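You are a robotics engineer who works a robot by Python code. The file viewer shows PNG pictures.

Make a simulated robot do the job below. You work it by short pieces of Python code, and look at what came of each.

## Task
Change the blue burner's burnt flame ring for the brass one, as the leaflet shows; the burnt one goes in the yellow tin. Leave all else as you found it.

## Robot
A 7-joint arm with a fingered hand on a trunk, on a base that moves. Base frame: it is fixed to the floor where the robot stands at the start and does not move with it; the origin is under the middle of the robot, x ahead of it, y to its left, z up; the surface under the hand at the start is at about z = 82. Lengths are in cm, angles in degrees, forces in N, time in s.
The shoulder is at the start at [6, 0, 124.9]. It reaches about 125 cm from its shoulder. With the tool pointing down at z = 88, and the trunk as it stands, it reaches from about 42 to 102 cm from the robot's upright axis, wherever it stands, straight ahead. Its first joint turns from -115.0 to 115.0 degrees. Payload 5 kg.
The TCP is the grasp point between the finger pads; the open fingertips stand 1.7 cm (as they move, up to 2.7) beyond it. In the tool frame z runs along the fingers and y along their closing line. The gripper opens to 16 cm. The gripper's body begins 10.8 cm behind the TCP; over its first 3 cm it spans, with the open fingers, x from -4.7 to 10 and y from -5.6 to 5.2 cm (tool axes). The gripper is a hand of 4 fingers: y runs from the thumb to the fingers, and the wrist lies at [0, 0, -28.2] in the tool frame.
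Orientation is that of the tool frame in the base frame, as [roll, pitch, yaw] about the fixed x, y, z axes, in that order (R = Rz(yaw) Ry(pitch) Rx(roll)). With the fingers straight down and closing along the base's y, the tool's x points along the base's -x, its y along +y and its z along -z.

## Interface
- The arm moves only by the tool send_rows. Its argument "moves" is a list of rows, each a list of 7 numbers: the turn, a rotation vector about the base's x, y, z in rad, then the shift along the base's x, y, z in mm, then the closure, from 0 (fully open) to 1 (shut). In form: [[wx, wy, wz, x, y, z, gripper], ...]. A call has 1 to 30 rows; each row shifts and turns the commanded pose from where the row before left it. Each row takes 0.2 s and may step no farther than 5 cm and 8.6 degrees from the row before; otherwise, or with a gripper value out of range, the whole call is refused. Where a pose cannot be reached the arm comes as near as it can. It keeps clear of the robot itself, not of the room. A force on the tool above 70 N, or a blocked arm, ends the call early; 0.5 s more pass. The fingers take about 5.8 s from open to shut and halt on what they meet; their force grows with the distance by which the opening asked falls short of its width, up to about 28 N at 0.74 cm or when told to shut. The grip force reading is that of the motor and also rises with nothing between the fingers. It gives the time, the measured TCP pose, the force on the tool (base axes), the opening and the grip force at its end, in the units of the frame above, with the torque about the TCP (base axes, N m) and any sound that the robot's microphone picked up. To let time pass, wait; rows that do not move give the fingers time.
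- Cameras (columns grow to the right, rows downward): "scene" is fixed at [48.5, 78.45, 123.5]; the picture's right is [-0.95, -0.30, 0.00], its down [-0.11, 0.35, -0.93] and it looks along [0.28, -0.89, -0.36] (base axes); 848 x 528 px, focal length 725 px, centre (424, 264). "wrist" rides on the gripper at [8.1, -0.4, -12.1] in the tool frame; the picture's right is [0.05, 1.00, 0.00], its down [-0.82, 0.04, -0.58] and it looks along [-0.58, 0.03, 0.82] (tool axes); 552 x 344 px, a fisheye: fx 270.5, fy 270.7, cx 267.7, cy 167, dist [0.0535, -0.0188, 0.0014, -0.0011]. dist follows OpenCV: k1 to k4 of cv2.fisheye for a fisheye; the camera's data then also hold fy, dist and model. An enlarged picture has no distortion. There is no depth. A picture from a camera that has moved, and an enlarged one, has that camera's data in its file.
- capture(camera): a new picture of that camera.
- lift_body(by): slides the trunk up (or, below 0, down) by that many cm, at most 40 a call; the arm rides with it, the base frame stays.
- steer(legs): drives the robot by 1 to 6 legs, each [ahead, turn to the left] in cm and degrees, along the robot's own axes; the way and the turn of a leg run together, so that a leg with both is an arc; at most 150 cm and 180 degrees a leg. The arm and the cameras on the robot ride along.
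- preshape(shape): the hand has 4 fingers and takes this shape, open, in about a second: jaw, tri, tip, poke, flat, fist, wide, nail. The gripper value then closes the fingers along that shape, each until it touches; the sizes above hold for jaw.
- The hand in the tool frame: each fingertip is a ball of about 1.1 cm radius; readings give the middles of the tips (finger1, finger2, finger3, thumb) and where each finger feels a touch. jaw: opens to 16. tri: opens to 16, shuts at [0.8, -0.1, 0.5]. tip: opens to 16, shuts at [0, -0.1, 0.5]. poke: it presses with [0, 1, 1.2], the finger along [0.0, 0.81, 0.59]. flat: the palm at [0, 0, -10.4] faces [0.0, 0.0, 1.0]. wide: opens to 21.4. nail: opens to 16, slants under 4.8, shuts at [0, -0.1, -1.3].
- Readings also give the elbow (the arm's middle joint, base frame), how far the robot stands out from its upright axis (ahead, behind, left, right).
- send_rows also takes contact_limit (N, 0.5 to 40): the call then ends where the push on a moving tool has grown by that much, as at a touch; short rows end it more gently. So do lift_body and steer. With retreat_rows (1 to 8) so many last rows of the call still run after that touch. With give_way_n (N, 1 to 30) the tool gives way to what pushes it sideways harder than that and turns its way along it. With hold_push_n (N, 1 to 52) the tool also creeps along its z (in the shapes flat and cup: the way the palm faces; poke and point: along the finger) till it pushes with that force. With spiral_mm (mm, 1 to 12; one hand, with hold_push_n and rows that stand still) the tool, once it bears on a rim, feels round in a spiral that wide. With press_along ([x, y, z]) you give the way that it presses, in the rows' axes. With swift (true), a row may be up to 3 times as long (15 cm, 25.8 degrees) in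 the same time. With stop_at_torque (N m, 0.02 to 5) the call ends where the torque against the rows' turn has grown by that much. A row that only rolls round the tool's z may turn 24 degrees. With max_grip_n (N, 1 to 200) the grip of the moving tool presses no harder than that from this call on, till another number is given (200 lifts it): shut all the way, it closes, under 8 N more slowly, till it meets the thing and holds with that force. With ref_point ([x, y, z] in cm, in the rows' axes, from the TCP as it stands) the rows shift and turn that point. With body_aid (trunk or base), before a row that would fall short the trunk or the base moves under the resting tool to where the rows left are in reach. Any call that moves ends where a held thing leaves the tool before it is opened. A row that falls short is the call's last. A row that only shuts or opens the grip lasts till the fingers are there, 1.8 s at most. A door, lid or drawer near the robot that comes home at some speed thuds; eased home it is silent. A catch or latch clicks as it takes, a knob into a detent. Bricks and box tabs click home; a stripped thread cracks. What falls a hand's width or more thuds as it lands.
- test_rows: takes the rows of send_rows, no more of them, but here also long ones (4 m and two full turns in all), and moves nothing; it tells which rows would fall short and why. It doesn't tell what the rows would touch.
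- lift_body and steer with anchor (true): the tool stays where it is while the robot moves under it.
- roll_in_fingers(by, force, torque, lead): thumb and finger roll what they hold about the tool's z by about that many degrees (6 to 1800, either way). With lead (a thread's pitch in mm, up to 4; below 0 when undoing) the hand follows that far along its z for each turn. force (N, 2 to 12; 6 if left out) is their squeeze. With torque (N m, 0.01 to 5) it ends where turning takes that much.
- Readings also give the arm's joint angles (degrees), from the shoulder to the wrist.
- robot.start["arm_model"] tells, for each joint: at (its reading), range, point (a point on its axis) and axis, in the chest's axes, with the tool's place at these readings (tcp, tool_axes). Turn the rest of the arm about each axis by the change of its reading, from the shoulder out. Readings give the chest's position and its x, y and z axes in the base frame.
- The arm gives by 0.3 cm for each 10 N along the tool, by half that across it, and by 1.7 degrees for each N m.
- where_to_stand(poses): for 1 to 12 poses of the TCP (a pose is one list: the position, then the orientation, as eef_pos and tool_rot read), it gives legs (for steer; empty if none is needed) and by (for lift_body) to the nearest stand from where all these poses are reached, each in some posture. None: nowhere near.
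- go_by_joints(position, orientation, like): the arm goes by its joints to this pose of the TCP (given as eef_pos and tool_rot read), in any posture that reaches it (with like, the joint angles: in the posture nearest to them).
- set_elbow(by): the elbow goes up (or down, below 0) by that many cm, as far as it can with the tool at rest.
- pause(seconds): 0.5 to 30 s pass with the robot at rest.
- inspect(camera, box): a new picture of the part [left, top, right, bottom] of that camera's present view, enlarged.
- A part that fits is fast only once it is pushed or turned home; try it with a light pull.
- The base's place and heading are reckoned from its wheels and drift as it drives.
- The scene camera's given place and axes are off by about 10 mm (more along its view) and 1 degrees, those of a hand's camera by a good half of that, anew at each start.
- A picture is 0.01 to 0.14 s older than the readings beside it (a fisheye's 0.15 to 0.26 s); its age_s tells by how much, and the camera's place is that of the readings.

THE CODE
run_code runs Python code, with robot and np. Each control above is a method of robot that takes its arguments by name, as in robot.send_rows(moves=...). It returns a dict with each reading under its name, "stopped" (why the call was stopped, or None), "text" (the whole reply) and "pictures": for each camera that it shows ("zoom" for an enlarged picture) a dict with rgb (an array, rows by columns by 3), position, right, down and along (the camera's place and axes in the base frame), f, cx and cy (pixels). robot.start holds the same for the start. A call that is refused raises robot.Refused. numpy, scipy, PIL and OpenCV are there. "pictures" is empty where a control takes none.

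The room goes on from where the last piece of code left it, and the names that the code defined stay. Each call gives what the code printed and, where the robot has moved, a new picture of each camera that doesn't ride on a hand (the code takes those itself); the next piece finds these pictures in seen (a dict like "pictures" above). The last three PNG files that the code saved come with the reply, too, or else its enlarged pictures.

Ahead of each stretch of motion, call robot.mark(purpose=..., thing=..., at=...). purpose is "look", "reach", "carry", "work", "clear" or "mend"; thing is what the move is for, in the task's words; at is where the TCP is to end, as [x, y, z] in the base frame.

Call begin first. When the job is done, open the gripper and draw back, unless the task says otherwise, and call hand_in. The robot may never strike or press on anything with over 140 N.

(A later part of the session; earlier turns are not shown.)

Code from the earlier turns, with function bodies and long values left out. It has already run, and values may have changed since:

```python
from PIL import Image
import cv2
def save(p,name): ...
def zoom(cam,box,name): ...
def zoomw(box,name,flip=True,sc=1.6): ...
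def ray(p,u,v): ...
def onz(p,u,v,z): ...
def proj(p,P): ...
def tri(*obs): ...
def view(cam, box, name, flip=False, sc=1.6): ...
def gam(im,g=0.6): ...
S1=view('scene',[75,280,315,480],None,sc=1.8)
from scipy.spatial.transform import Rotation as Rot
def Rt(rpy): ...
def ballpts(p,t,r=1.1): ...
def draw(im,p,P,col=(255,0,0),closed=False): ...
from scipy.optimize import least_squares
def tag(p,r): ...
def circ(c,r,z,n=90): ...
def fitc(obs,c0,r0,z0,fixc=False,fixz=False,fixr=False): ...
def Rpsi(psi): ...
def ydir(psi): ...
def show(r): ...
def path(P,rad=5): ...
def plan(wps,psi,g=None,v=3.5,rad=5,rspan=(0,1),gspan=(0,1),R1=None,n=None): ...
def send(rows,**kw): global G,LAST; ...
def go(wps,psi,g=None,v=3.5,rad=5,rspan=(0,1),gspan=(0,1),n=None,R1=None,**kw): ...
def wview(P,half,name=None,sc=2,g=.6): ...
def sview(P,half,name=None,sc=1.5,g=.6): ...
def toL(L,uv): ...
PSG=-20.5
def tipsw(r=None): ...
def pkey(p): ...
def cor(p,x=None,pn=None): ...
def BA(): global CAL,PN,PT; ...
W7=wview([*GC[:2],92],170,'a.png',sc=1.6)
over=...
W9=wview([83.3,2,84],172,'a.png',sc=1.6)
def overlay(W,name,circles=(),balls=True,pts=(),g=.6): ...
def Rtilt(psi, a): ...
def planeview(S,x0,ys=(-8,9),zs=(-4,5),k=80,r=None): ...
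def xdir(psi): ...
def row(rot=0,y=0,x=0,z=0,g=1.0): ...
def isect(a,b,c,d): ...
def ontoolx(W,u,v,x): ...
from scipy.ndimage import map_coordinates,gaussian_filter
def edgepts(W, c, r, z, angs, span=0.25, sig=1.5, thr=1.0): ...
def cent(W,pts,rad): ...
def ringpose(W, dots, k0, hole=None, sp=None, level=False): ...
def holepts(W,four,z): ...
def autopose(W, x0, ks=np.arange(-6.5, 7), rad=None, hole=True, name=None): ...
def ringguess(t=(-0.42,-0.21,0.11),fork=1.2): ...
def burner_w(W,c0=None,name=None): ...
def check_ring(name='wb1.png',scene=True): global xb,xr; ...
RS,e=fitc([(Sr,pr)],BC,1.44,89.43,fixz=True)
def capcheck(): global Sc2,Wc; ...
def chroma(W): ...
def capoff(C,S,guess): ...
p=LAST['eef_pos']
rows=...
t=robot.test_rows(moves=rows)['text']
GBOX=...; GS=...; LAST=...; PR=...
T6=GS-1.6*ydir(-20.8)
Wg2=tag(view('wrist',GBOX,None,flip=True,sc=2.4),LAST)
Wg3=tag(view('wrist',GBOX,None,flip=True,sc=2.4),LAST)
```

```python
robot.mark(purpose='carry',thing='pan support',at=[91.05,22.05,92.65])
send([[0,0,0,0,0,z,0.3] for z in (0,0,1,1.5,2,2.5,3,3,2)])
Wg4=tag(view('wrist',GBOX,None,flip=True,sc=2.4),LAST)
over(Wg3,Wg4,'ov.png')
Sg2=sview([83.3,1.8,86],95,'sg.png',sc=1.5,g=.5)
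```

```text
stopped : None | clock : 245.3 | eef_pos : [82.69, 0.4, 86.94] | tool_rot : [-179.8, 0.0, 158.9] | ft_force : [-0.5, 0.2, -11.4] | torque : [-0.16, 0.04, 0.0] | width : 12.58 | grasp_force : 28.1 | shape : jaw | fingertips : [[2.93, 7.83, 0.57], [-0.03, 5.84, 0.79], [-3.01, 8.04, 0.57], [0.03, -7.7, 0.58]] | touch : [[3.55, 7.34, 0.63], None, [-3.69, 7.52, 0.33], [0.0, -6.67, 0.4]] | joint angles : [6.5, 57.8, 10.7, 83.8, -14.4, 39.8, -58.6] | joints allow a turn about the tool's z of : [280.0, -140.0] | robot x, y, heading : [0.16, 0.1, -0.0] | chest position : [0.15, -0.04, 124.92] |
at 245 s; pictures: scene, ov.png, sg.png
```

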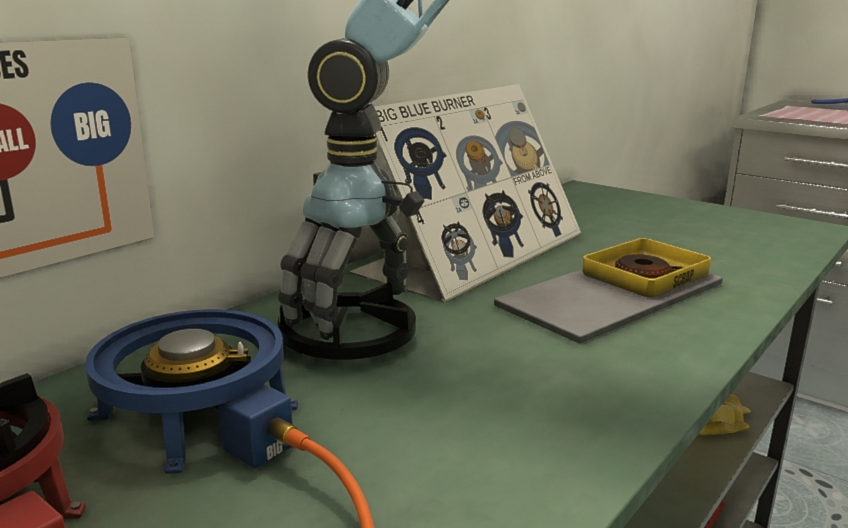

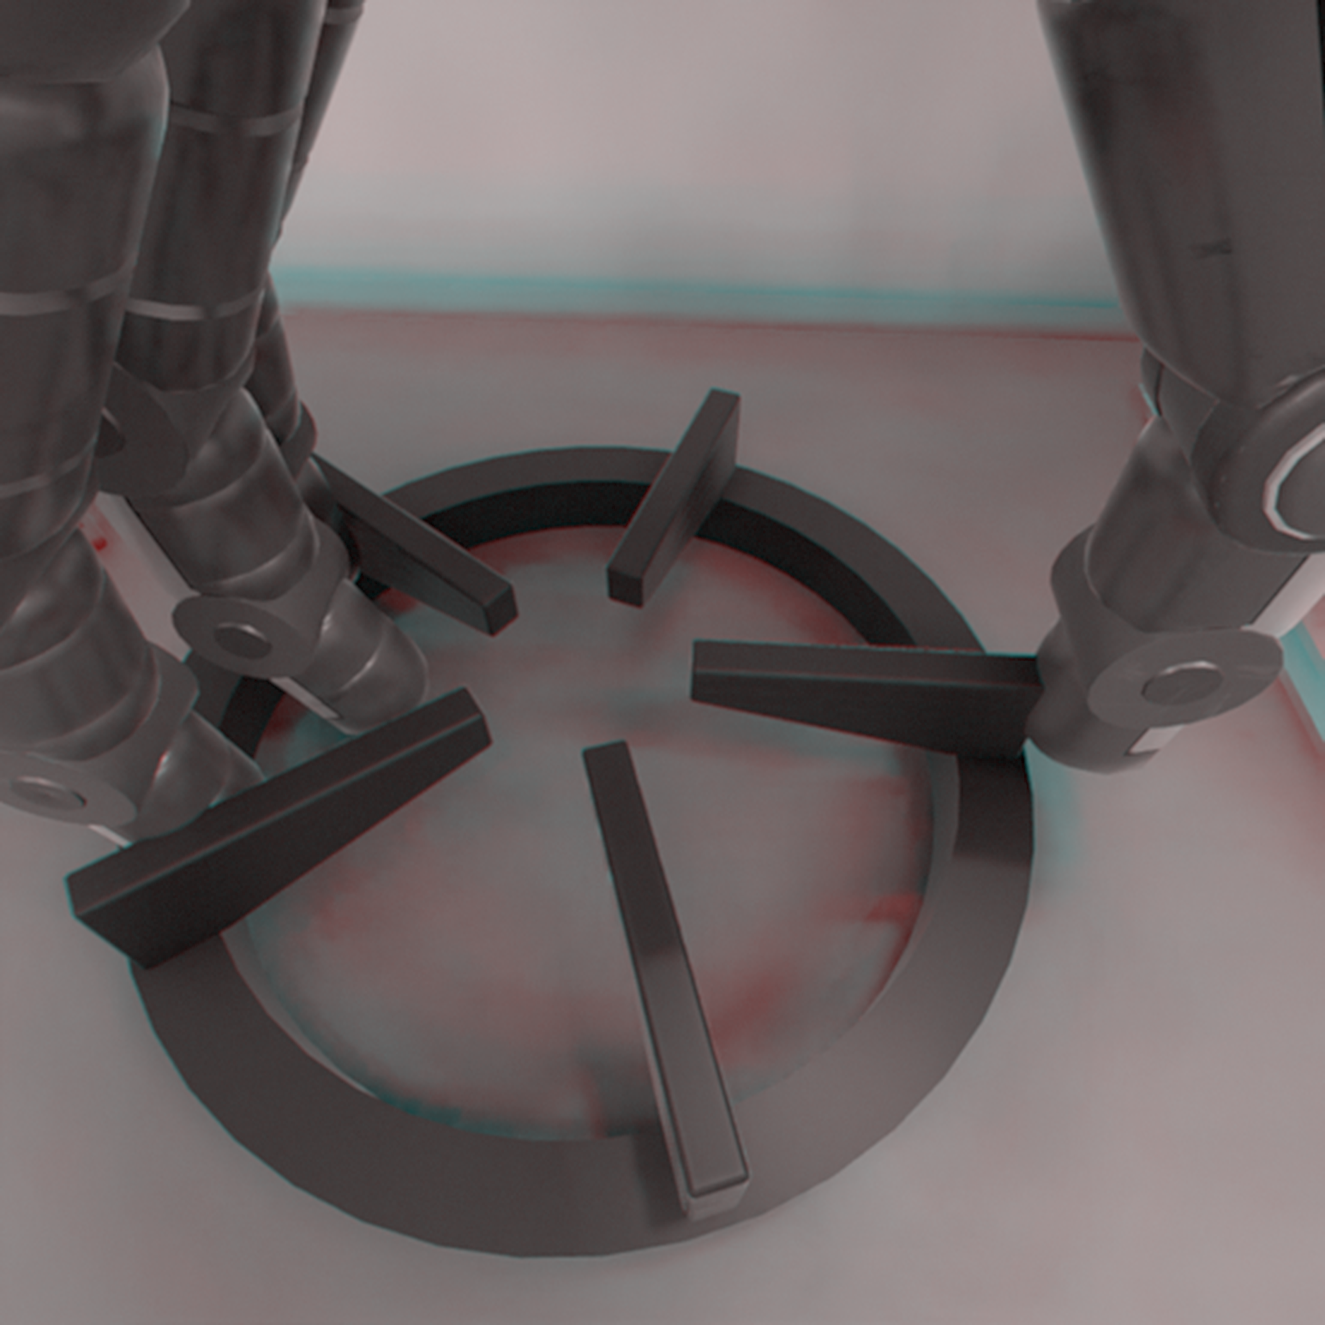

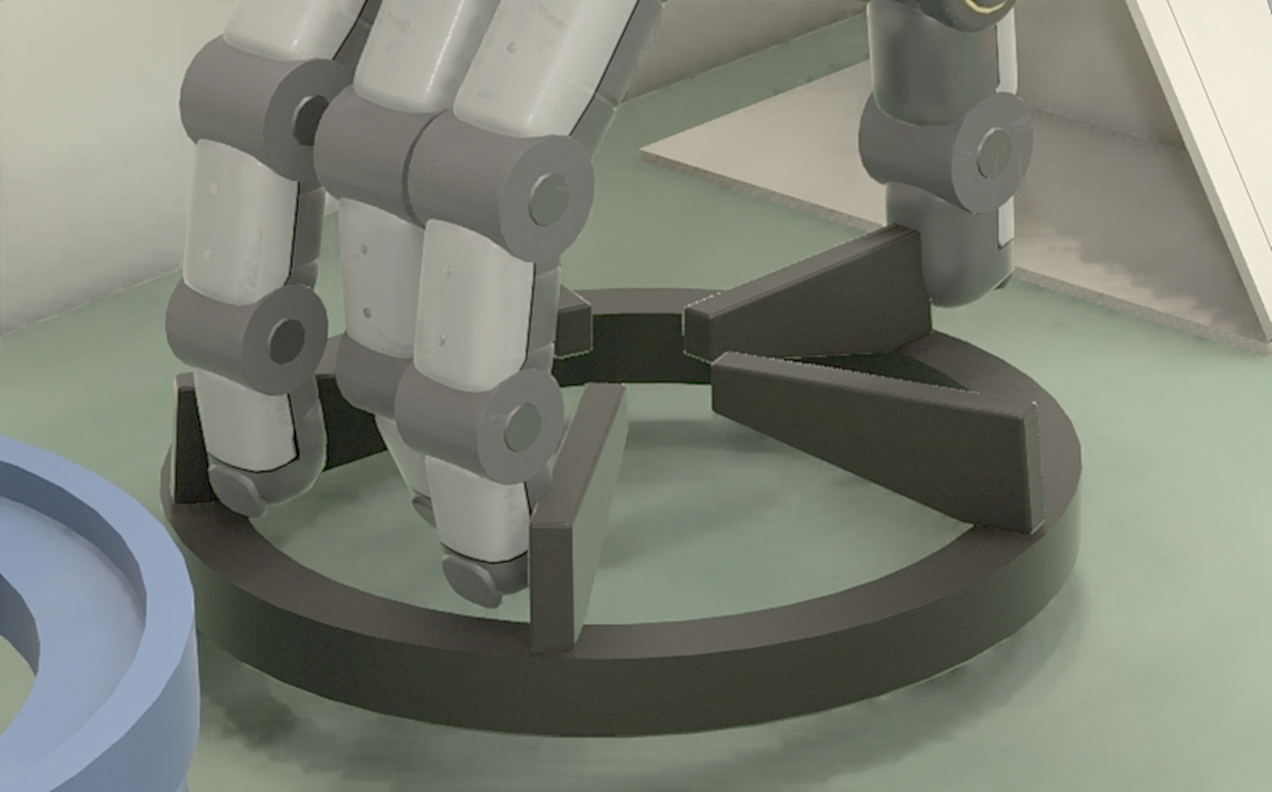

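```python
T7=np.array([91.62,23.58,0])-1.65*ydir(-20.8);print(T7)
p=LAST['eef_pos']
rows=plan([[p[0],p[1],97.0],[T7[0],T7[1],97.0],[T7[0],T7[1],94.1]],PSG,R1=Rpsi(-20.8),rad=2.5,n=24)
P=np.cumsum(np.array(rows)[:,3:6],0)/10+p;print(np.round(P,1).tolist())
t=robot.test_rows(moves=rows)['text'];print(t)
if 'every row' in t:
    send(rows)
    Wg5=tag(view('wrist',GBOX,None,flip=True,sc=2.4),LAST);Image.fromarray(gam(Wg5['rgb'],.5)).save('wb1.png')
    Sg3=view('scene',[75,280,315,480],None,sc=1.8);Image.fromarray(gam(Sg3['rgb'],.5)).save('sg.png')
    Image.fromarray(gam(S1['rgb'],.5)).save('a.png')
```

```text
[91.03 22.04  0.  ]
[[82.7, 0.4, 87.3], [82.7, 0.4, 88.1], [82.7, 0.4, 89.5], [82.7, 0.4, 91.2], [82.7, 0.4, 92.8], [82.7, 0.4, 94.4], [82.8, 0.7, 96.0], [83.3, 1.9, 96.9], [83.9, 3.4, 97.0], [84.4, 4.9, 97.0], [85.0, 6.4, 97.0], [85.6, 8.0, 97.0], [86.2, 9.5, 97.0], [86.8, 11.0, 97.0], [87.4, 12.5, 97.0], [87.9, 14.0, 97.0], [88.5, 15.5, 97.0], [89.1, 17.0, 97.0], [89.7, 18.6, 97.0], [90.3, 20.1, 97.0], [90.8, 21.5, 96.5], [91.0, 22.0, 95.3], [91.0, 22.0, 94.4], [91.0, 22.0, 94.1]]
every row is in reach
fingertips at the last pose, as now bent (base frame): [[91.0, 30.5, 93.6], [93.1, 27.5, 93.4], [96.6, 28.5, 93.6], [88.3, 14.9, 93.6]]
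stopped : None | clock : 251.1 | eef_pos : [90.92, 22.08, 94.27] | tool_rot : [179.9, 0.0, 159.4] | ft_force : [-0.5, -0.5, -10.6] | torque : [-0.15, 0.04, -0.02] | width : 12.51 | grasp_force : 27.6 | shape : jaw | fingertips : [[3.0, 7.61, 0.53], [-0.03, 5.84, 0.79], [-2.95, 7.76, 0.59], [0.08, -7.83, 0.48]] | touch : [[3.62, 7.19, 0.57], None, [-3.66, 7.41, 0.61], [0.11, -6.81, 0.36]] | joint angles : [-8.7, 63.7, 12.3, 59.4, -12.9, 58.0, -48.3] | joints allow a turn about the tool's z of : [250.0, -140.0] | robot x, y, heading : [0.16, 0.1, -0.0] | chest position : [0.16, 0.0, 124.92] |
at 251 s; pictures: scene, wb1.png, sg.png, a.png
```

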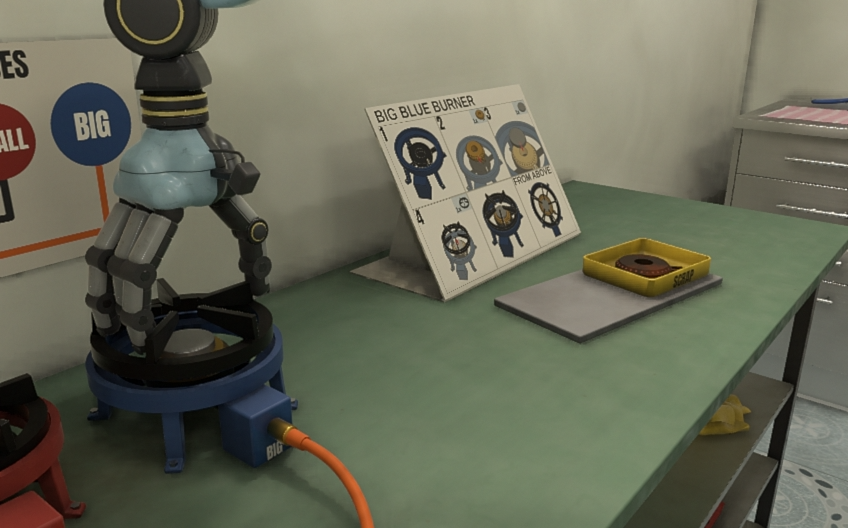

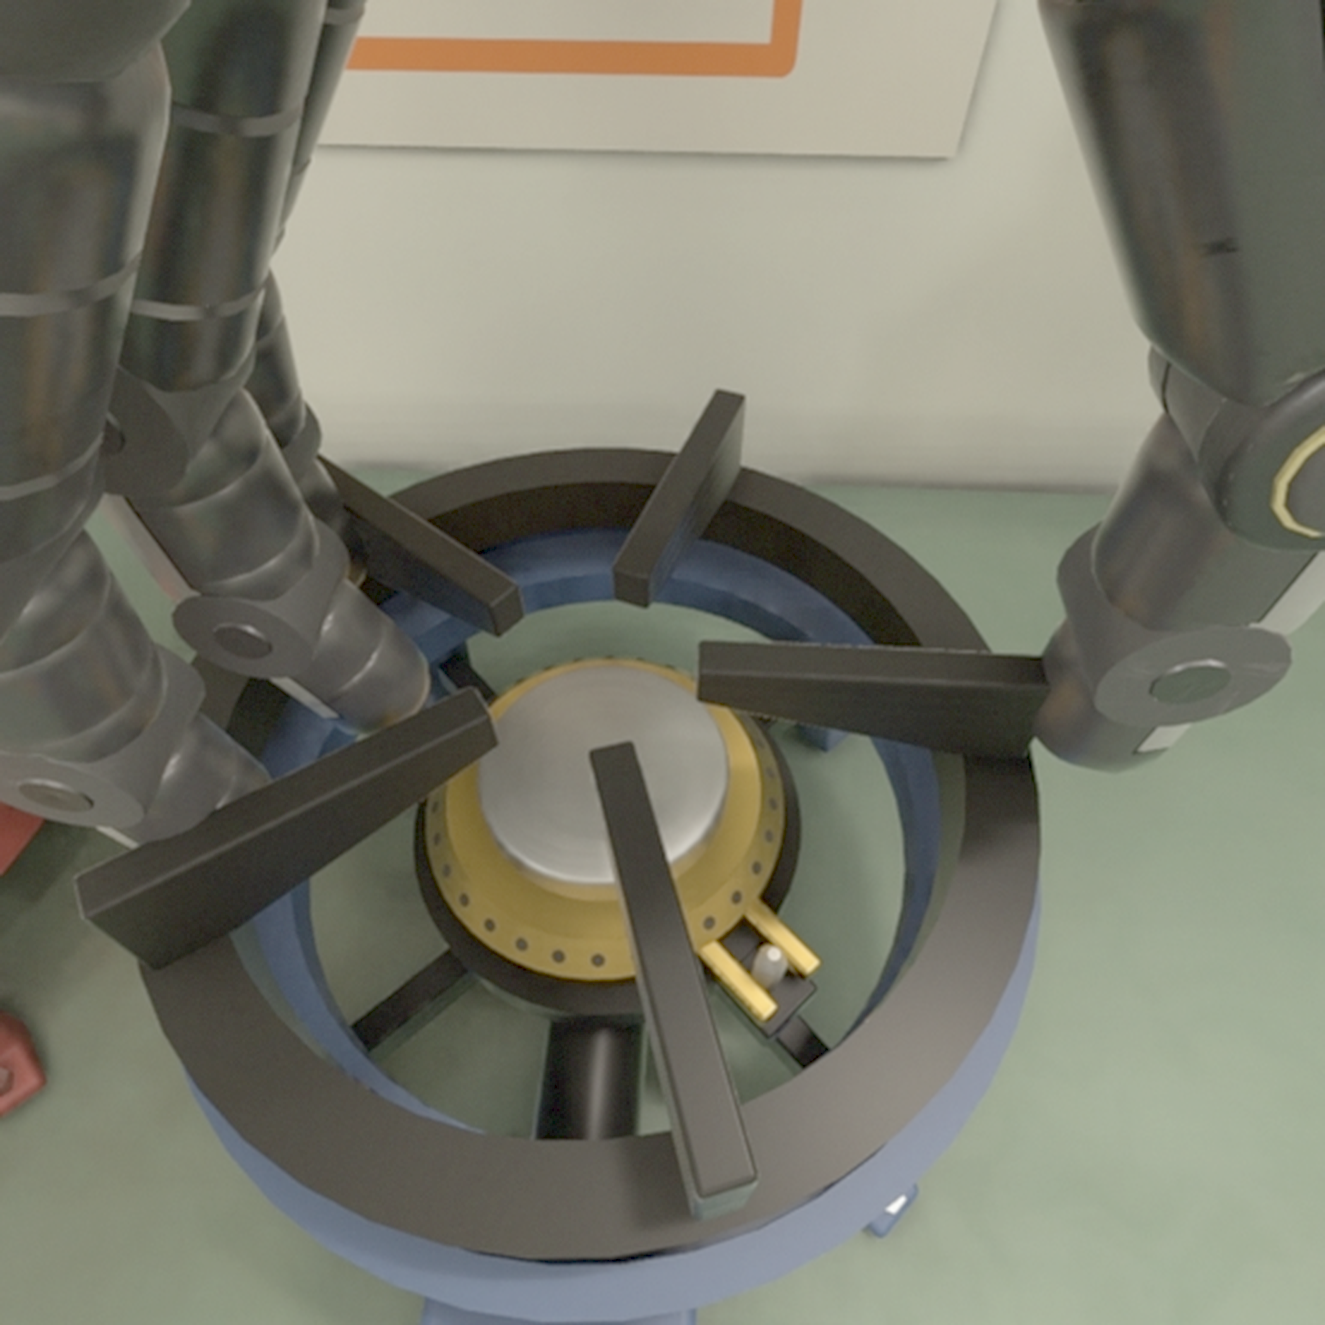

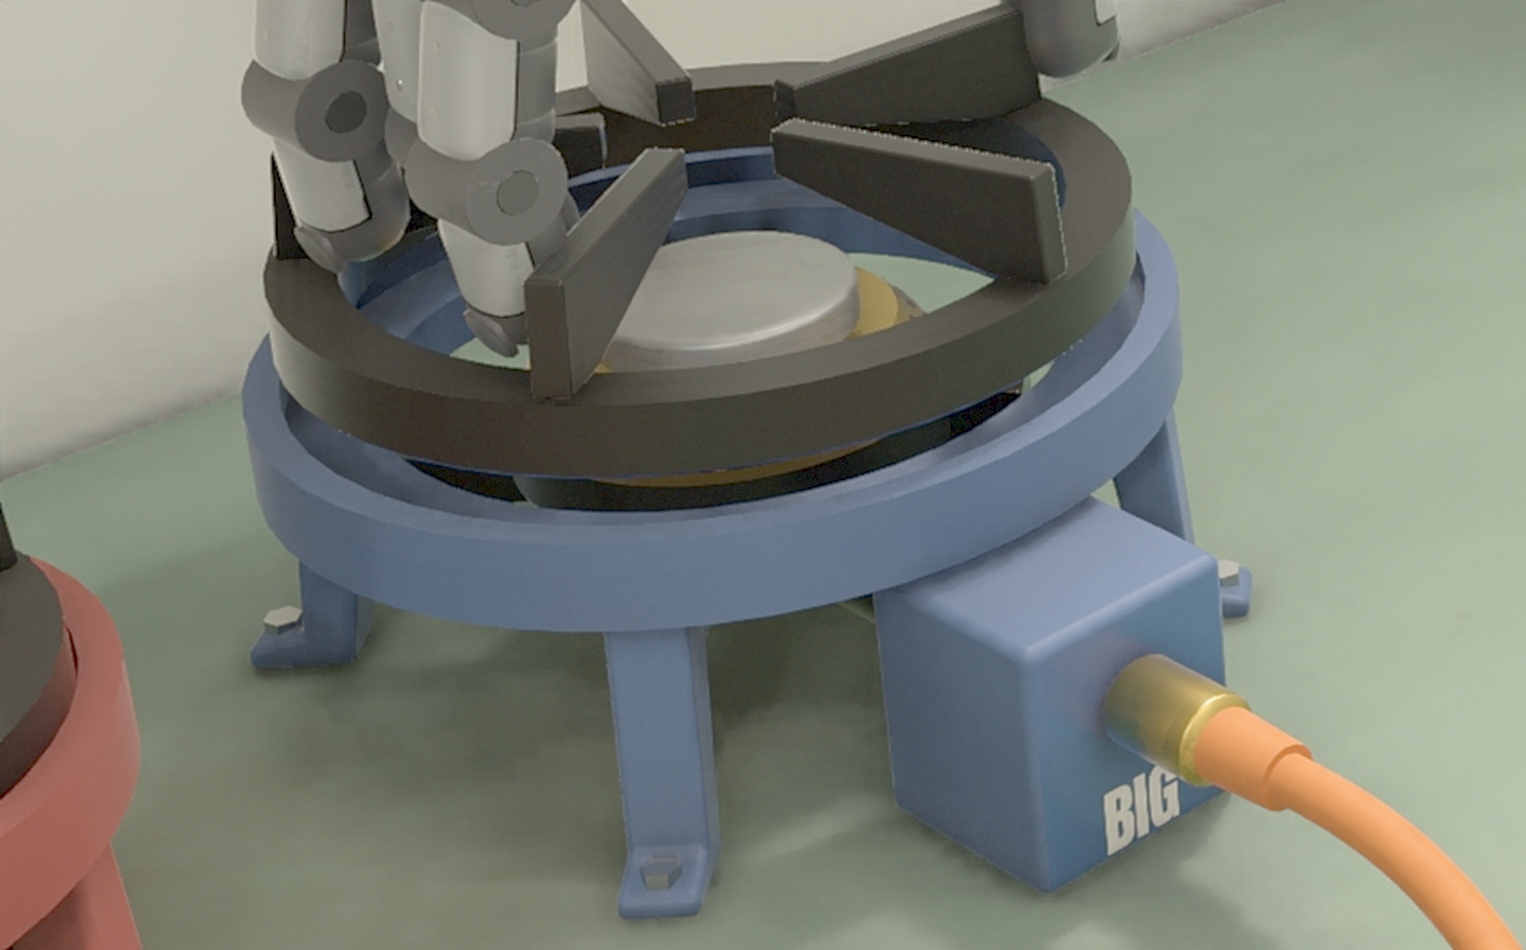

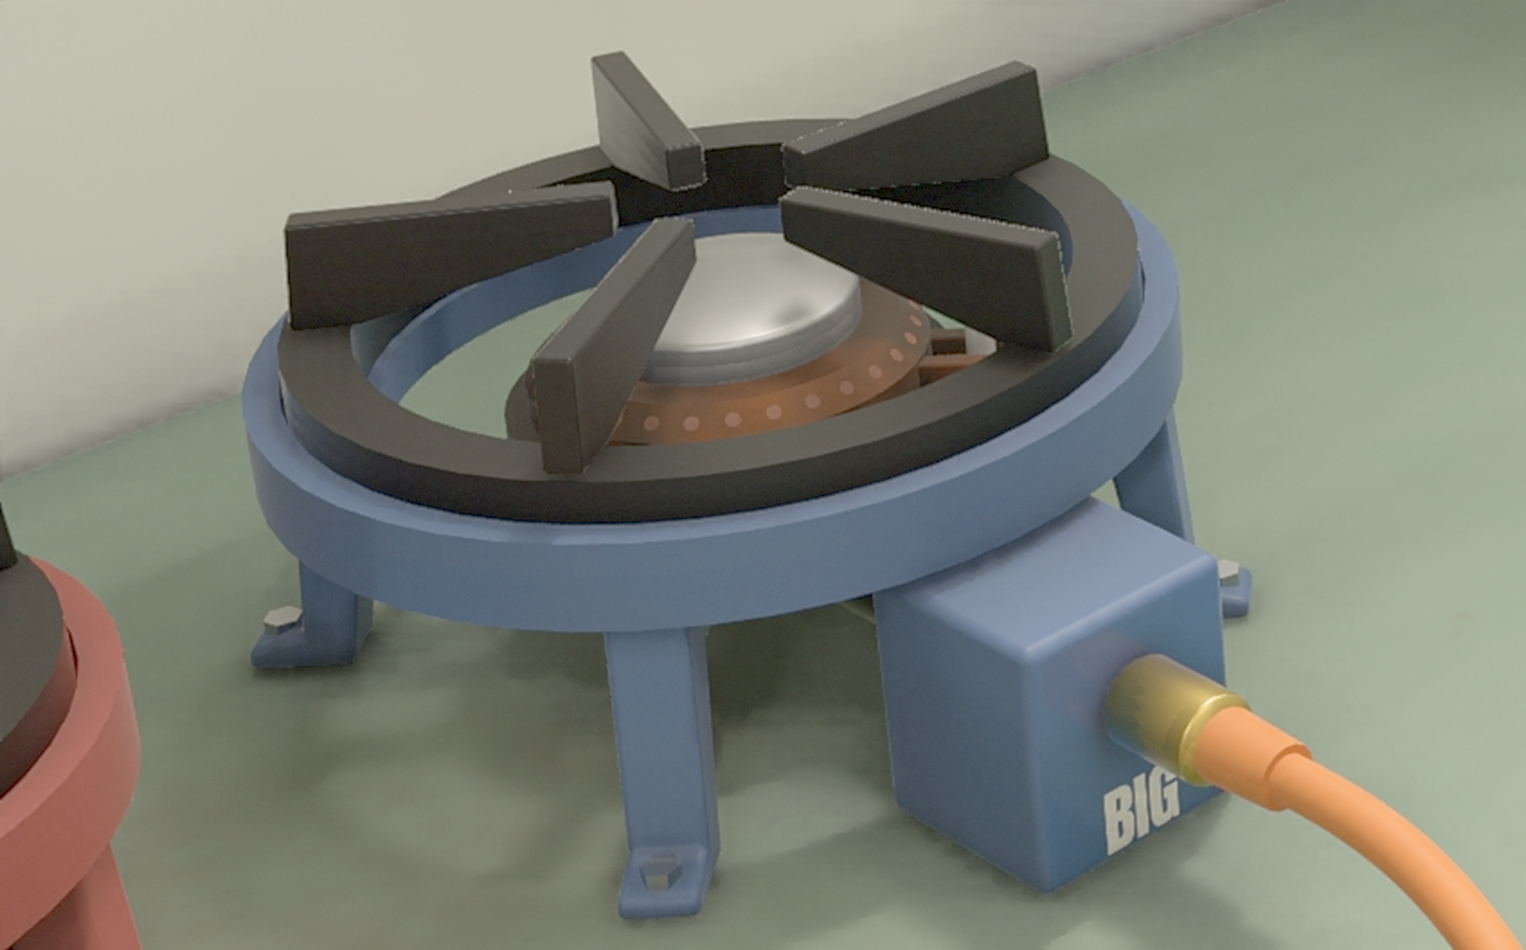

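```python
def fit2(W,c,r,z,angs,spans=(.3,.1),thr=.5,**kw):
    x=np.array([c[0],c[1],r,z],float)
    for sp in spans:
        pts=edgepts(W,x,x[2],x[3],angs,span=sp,thr=thr);x,e=fitc([(W,pts)],x,x[2],x[3],**kw)
    return x,e,pts
aS=np.r_[40:96:4,112:168:4,186:236:4,292:312:4]
x0,e,_=fit2(S1,[91.6,23.57],8.72,90.42,aS,spans=(.12,.08),thr=.3,fixz=True);print('seated, top outer edge',x0,e)
xrS,e,_=fit2(Sg3,[91.6,23.57],9.56,89.6,np.r_[30:225:5],spans=(.12,.08),thr=.3,fixz=True);print('rim scene',xrS,e)
def supoff(W,S,dz):
    ks=np.array([-10.5,-9.5,-8.5,-7.5,-6.5,-5.5,-4.5,-3.5,-.5,.5,1.5,2.5,3.5])
    q=cor(W);x=np.array([91.6,23.6,89.43,205.15])
    mod=lambda x:np.stack([x[0]+3.91*np.cos(np.radians(x[3]+12*ks)),x[1]+3.91*np.sin(np.radians(x[3]+12*ks)),x[2]-.28+0*ks],1)
    uv=proj(q,mod(x));r=0.135*q['f']/np.dot(x[:3]-q['position'],q['along'])
    im=W['rgb'].astype(float);ye=im[:,:,0]-im[:,:,2];sc=gaussian_filter(ye,r*1.5)-gaussian_filter(ye,r*.55)
    best=max(((map_coordinates(sc,[uv[:,1]+dv,uv[:,0]+du],order=1).sum(),du,dv) for du in range(-14,15) for dv in range(-14,15)))
    dots=cent(W,uv+best[1:],r);s=least_squares(lambda x:(proj(q,mod(x))-dots).ravel(),x);print('ring',s.x,np.sqrt(np.mean(s.fun**2)))
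    W2=dict(W);W2['position']=np.array(W['position'])+(np.r_[RS[:2],89.43]-s.x[:3])
    xr2,e,_=fit2(W2,RS,9.56,89.6,np.r_[128:232:4],spans=(.2,.1),fixz=True,fixr=True);print('rim wrist',xr2,e)
    zt=90.42+dz
    xi,e,pi_=fit2(W2,RS,7.2,zt,np.r_[116:170:4,186:244:4,268:312:4,332:372:4],spans=(.25,.1),thr=.3,fixz=True);print('inner edge wrist',xi,e)
    xo,e,po=fit2(W2,RS,x0[2],zt,np.r_[110:140:4,184:246:4,268:312:4,332:380:4],spans=(.25,.1),fixz=True,fixr=True);print('outer edge wrist',xo,e)
    xs,e,ps=fit2(S,RS,x0[2],zt,aS,spans=(.15,.08),thr=.3,fixz=True,fixr=True);print('outer edge scene',xs,e)
    xj,e=fitc([(W2,po),(S,ps)],xo,x0[2],zt);print('joint',xj,e,'vs seated',xj-x0)
    im=gam(S['rgb'],.5).copy();draw(im,cor(S),circ(xj,xj[2],xj[3]),(0,255,255));Image.fromarray(im).save('sg.png')
    im=gam(W['rgb'],.5).copy();draw(im,cor(W2),circ(xj,xj[2],xj[3]),(0,255,255));draw(im,cor(W2),circ(xr2,9.56,89.6),(255,0,0));Image.fromarray(im).save('wb1.png')
    return xj,xr2
xj,xr2=supoff(Wg5,Sg3,1.55)
```

```text
seated, top outer edge [91.69 23.46  8.81 90.42] 0.014
rim scene [91.61 23.56  9.6  89.6 ] 0.016
ring [ 91.56  23.61  89.5  205.07] 0.15342443457604016
rim wrist [91.52 23.7   9.56 89.6 ] 0.038
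inner edge wrist [91.65 23.75  7.37 91.97] 0.043
outer edge wrist [91.63 23.75  8.81 91.97] 0.041
outer edge scene [91.72 23.52  8.81 91.97] 0.037
joint [91.54 23.75  8.72 92.07] 0.04 vs seated [-0.15  0.29 -0.08  1.65]
at 251 s; pictures: sg.png, wb1.png
```

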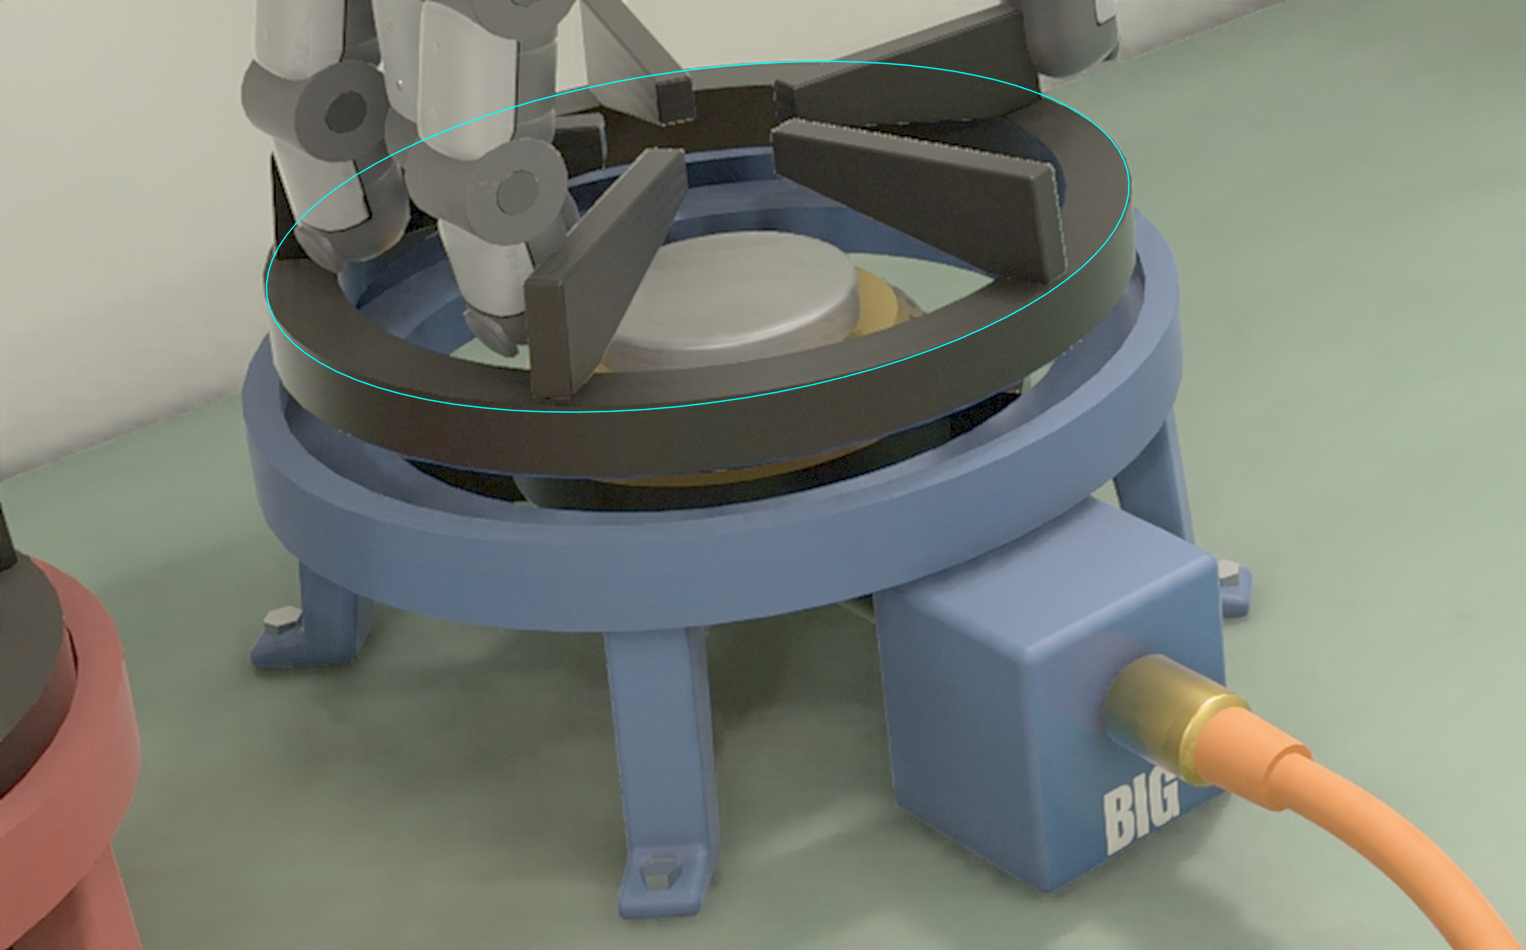

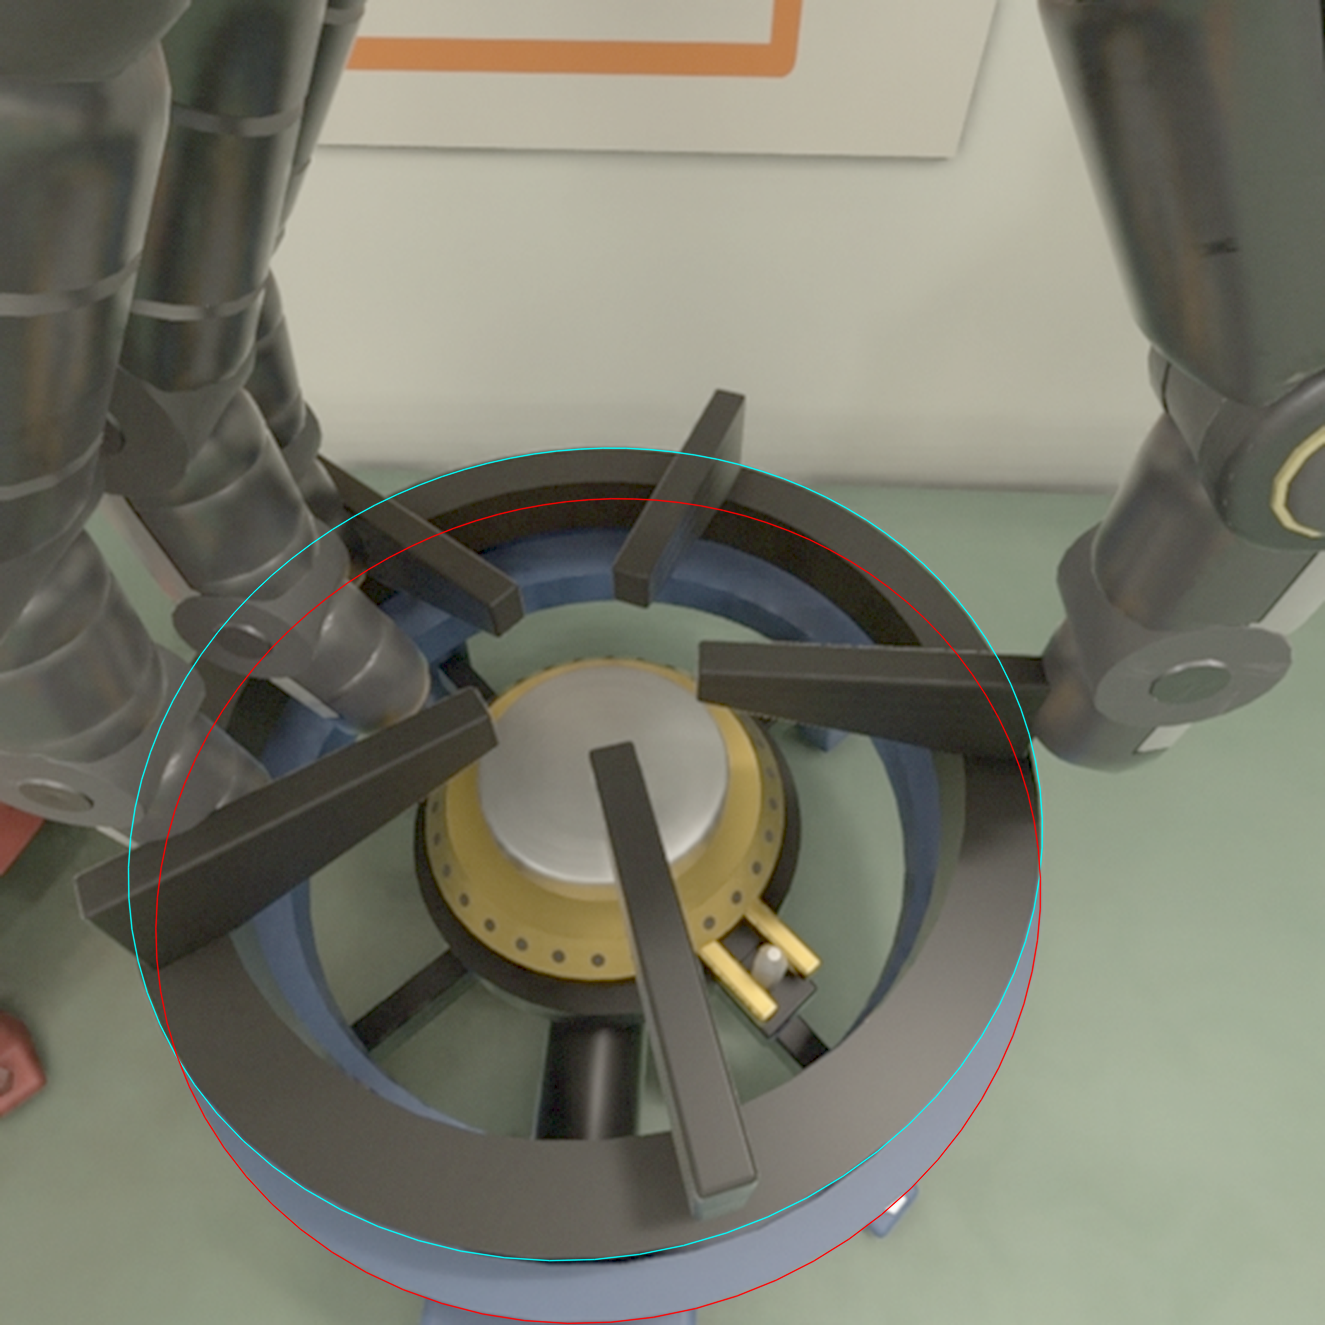

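```python
keys=['oA','oB','oC','oD','oE','iA','iB','iC','iD','iE']
c0=np.mean([PT[k] for k in keys],0);print('seated centre',c0)
def match(A,ua,B,ub,h=22,s=10):
    a=gam(A['rgb'],.5).mean(2).astype(np.float32);b=gam(B['rgb'],.5).mean(2).astype(np.float32)
    a=np.minimum(a,105);b=np.minimum(b,105)
    T=cv2.getRectSubPix(a,(2*h+1,2*h+1),tuple(map(float,ua)));I=cv2.getRectSubPix(b,(2*(h+s)+1,)*2,tuple(map(float,ub)))
    m=cv2.matchTemplate(I,T,cv2.TM_CCOEFF_NORMED);m=cv2.resize(m,None,fx=8,fy=8,interpolation=cv2.INTER_CUBIC);j=np.unravel_index(m.argmax(),m.shape)
    return np.array(ub)+(np.array(j[::-1])+.5)/8-.5-s,m.max()
sp={}
for k in ['oA','oB','iA','iB','iC','iD','iE']:
    ua=proj(cor(S1),PT[k])[0];ub=proj(cor(Sg3),PT[k]+[0,0,1.6])[0];u,m=match(S1,ua,Sg3,ub);sp[k]=u;print(k,np.round(u-ub,1),round(float(m),2))
wp={'oA':(80,899),'oB':(726,1189),'oD':(731,394),'iA':(480,699),'iB':(612,748),'iC':(701,657),'iD':(632,573),'iE':(505,595)}
W2=dict(Wg5);W2['position']=np.array(Wg5['position'])+(np.array([91.6,23.6,89.43])-[91.56,23.61,89.5])
def posefit(obs,rot=True):
    def res(x):
        R=Rot.from_rotvec(np.radians(x[3:6])).as_matrix();out=[]
        for W,pts in obs:
            for k,u in pts.items(): out+=list(proj(cor(W),R@(PT[k]-c0)+c0+x[:3])[0]-u)
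        return out
    s=least_squares(res,[0,0,1.6,0,0,0]);return np.round(s.x,2),round(float(np.sqrt(np.mean(s.fun**2))),2)
print('wrist',posefit([(W2,wp)]));print('both',posefit([(W2,wp),(Sg3,sp)]))
# the same measure on the old picture of the seated support
d7=np.array([(375,555),(386,577),(403,595),(425,608),(451,618),(478,621),(559,596),(579,579),(594,559),(604,538),(609,515)],float)
ks=np.array([-8.5,-7.5,-6.5,-5.5,-4.5,-3.5,-.5,.5,1.5,2.5,3.5])
mod=lambda x:np.stack([x[0]+3.91*np.cos(np.radians(x[3]+12*ks)),x[1]+3.91*np.sin(np.radians(x[3]+12*ks)),x[2]-.28+0*ks],1)
d7=cent(W7,d7,5);s=least_squares(lambda x:(proj(cor(W7),mod(x))-d7).ravel(),[91.6,23.6,89.43,205]);print(s.x,np.sqrt(np.mean(s.fun**2)))
W72=dict(W7);W72['position']=np.array(W7['position'])+(np.array([91.6,23.6,89.43])-s.x[:3])
print('old seated',posefit([(W72,{'oA':(142,592),'oB':(562,793),'oD':(576,264),'iA':(407,466),'iB':(491,496),'iC':(552,437),'iD':(507,380),'iE':(423,395)})]))
```

```text
seated centre [91.6  23.57 92.85]
oA [4.4 1.9] 0.71
oB [0.8 3.3] 0.92
iA [-3.2  2.6] 0.92
iB [-0.2  1.7] 0.89
iC [-1.3  3.1] 0.9
iD [-1.1  1.6] 0.92
iE [-0.7  2.2] 0.61
wrist (array([ 0.02,  0.02,  1.49,  1.03, -0.29,  0.27]), 1.24)
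both (array([ 0.01,  0.02,  1.53,  0.52, -0.  ,  0.28]), 1.53)
[ 91.52  23.62  89.42 204.37] 0.10506117179844258
old seated (array([ 0.03,  0.04, -0.01,  0.42, -0.06, -0.2 ]), 0.83)
at 251 s; pictures: none, as the robot has not moved
```

```python
send([[0,0,0,0,0,z,0.3] for z in (-2,-3,-2,-1.5,-1.5,-2,-2,-1.5,-1.5,-1.2,-1.2)],contact_limit=10)
Wg6=tag(view('wrist',GBOX,None,flip=True,sc=2.4),LAST);Image.fromarray(gam(Wg6['rgb'],.5)).save('wb1.png')
Sg4=view('scene',[75,280,315,480],None,sc=1.8);over(S1,Sg4,'ov.png')
```

```text
stopped : None | clock : 253.5 | eef_pos : [91.09, 22.06, 92.56] | tool_rot : [-179.7, 0.0, 159.5] | ft_force : [-0.3, -0.5, -5.5] | torque : [-0.4, 0.15, 0.03] | width : 12.51 | grasp_force : 27.7 | shape : jaw | fingertips : [[3.0, 7.61, 0.53], [-0.03, 5.84, 0.79], [-2.95, 7.76, 0.59], [0.08, -7.83, 0.48]] | touch : [[3.64, 7.24, 0.57], None, [-3.59, 7.39, 0.58], [-0.01, -6.78, 0.28]] | joint angles : [-9.1, 65.1, 12.0, 58.6, -13.2, 57.6, -48.1] | joints allow a turn about the tool's z of : [250.0, -140.0] | robot x, y, heading : [0.16, 0.1, -0.0] | chest position : [0.12, 0.0, 124.93] |
at 254 s; pictures: scene, wb1.png, ov.png
```

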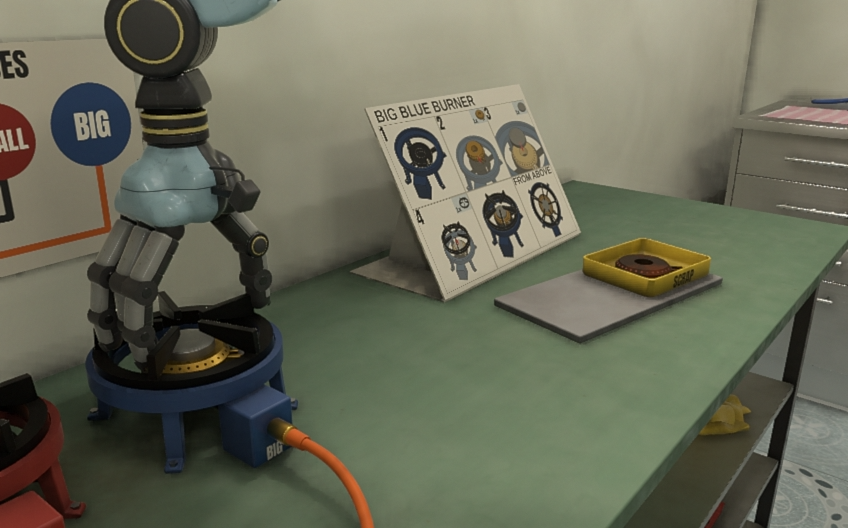

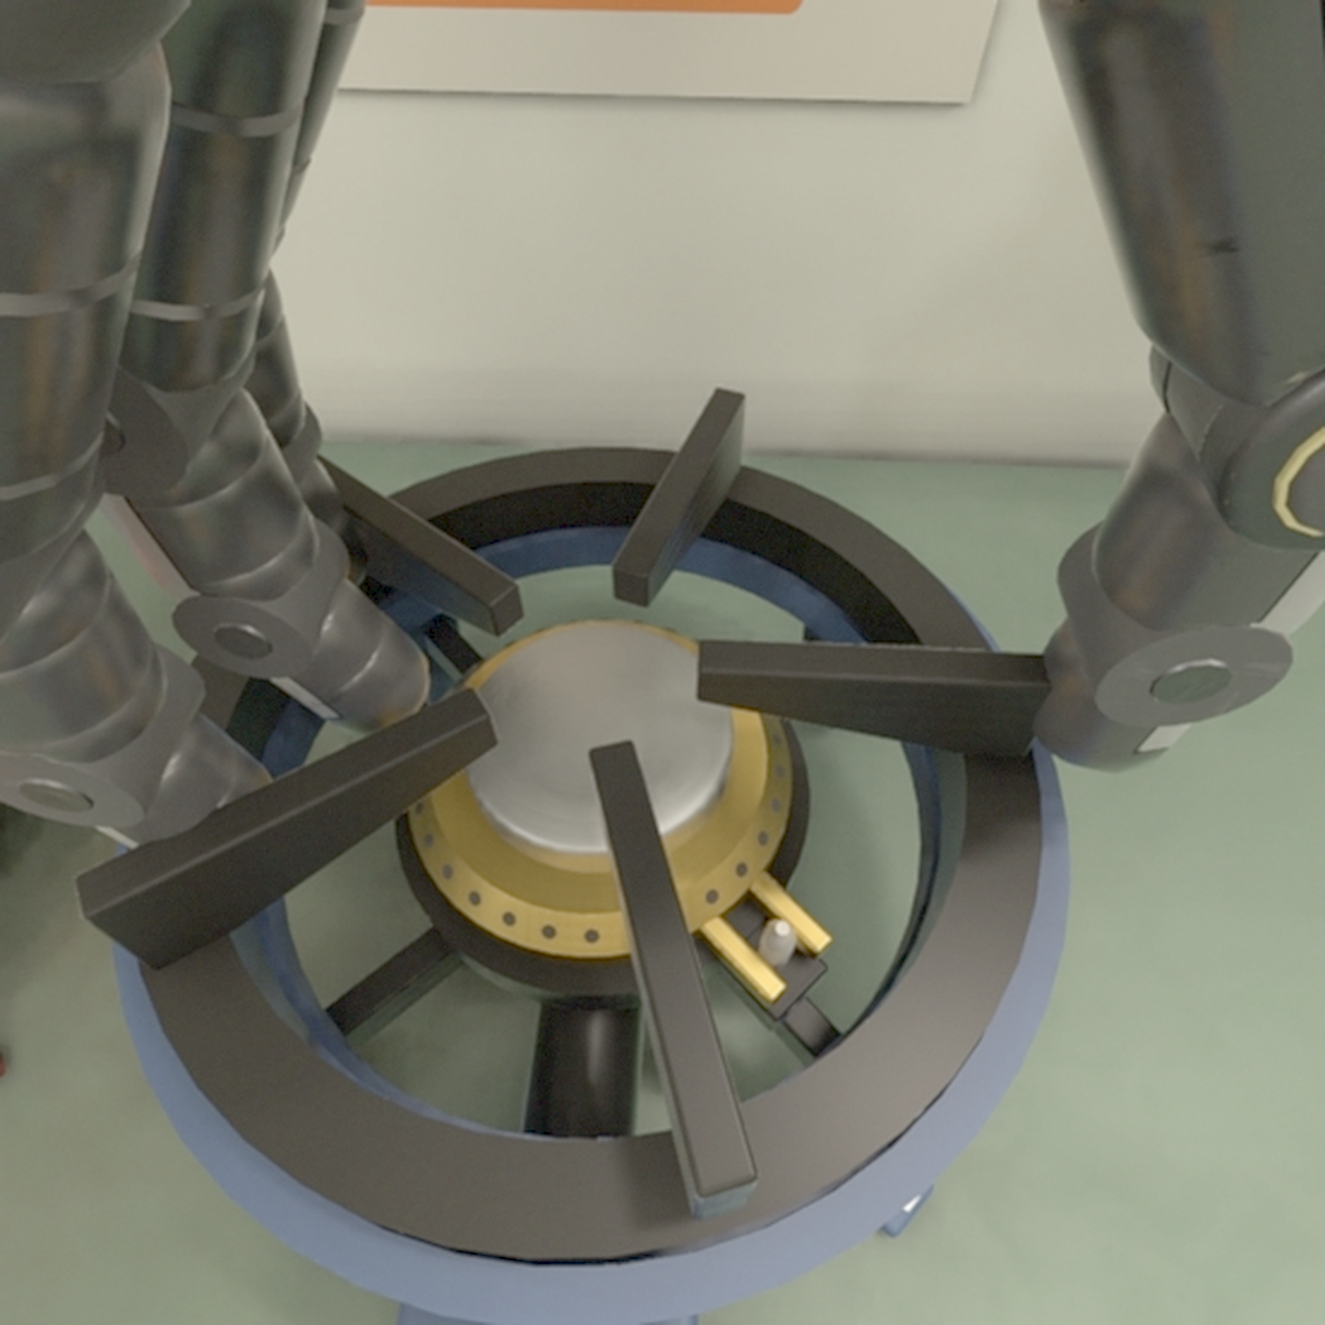

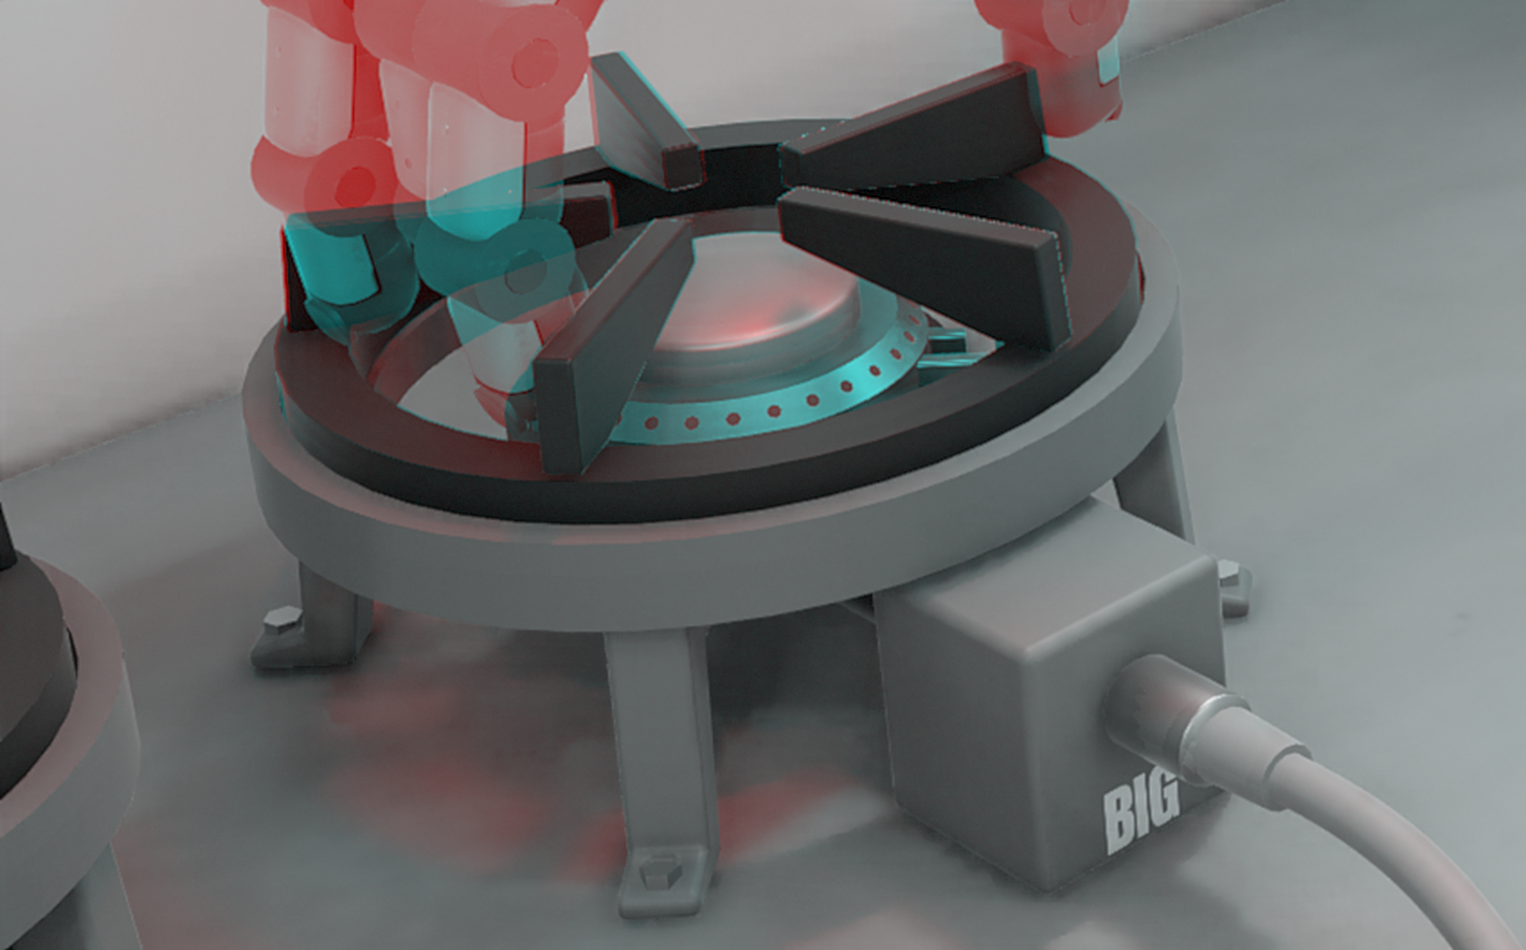

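```python
END=[72.0,12.0,108.0]
robot.mark(purpose='clear',thing='pan support',at=END)
send([[0,0,0,0,0,0,0.02]])
if LAST['width']>15.0 and not any(LAST.get('touch') or []):
    p=LAST['eef_pos']
    go([[p[0],p[1],101.0],END],None,g=0.0,rad=3.5,gspan=(0.3,0.8),v=3.0)
Sf1=view('scene',[75,280,315,480],None,sc=1.8);Image.fromarray(gam(Sf1['rgb'],.6)).save('sg.png');over(S1,Sf1,'ov.png')
Sf2=view('scene',[340,70,760,345],'a.png',sc=2)
```

```text
stopped : None | clock : 256.1 | eef_pos : [90.98, 22.24, 92.65] | tool_rot : [-179.8, 0.0, 159.5] | ft_force : [0.4, 0.6, 0.0] | mean force : [-0.24, 0.16, -2.04] | torque : [0.01, -0.01, -0.02] | width : 15.62 | grasp_force : 0.1 | shape : jaw | fingertips : [[3.03, 8.95, 0.61], [0.02, 8.94, 0.62], [-2.97, 8.93, 0.66], [-0.03, -9.14, 0.44]] | joint angles : [-9.1, 65.0, 12.0, 58.7, -13.1, 57.6, -48.1] | joints allow a turn about the tool's z of : [250.0, -140.0] | robot x, y, heading : [0.16, 0.1, -0.0] | chest position : [0.02, 0.1, 124.88] | 
stopped : None | clock : 260.0 | eef_pos : [72.01, 11.7, 107.6] | tool_rot : [-179.7, -0.1, 159.5] | ft_force : [0.4, -0.7, -0.7] | torque : [0.01, 0.03, -0.01] | width : 15.84 | grasp_force : 0.1 | shape : jaw | fingertips : [[3.01, 9.04, 0.67], [0.07, 9.08, 0.62], [-3.02, 9.0, 0.67], [0.06, -9.2, 0.43]] | joint angles : [0.3, 33.7, 14.1, 100.6, -10.9, 47.2, -50.5] | joints allow a turn about the tool's z of : [280.0, -160.0] | robot x, y, heading : [0.16, 0.1, -0.0] | chest position : [0.04, 0.1, 124.88] |
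at 260 s; pictures: scene, sg.png, ov.png, a.png
```

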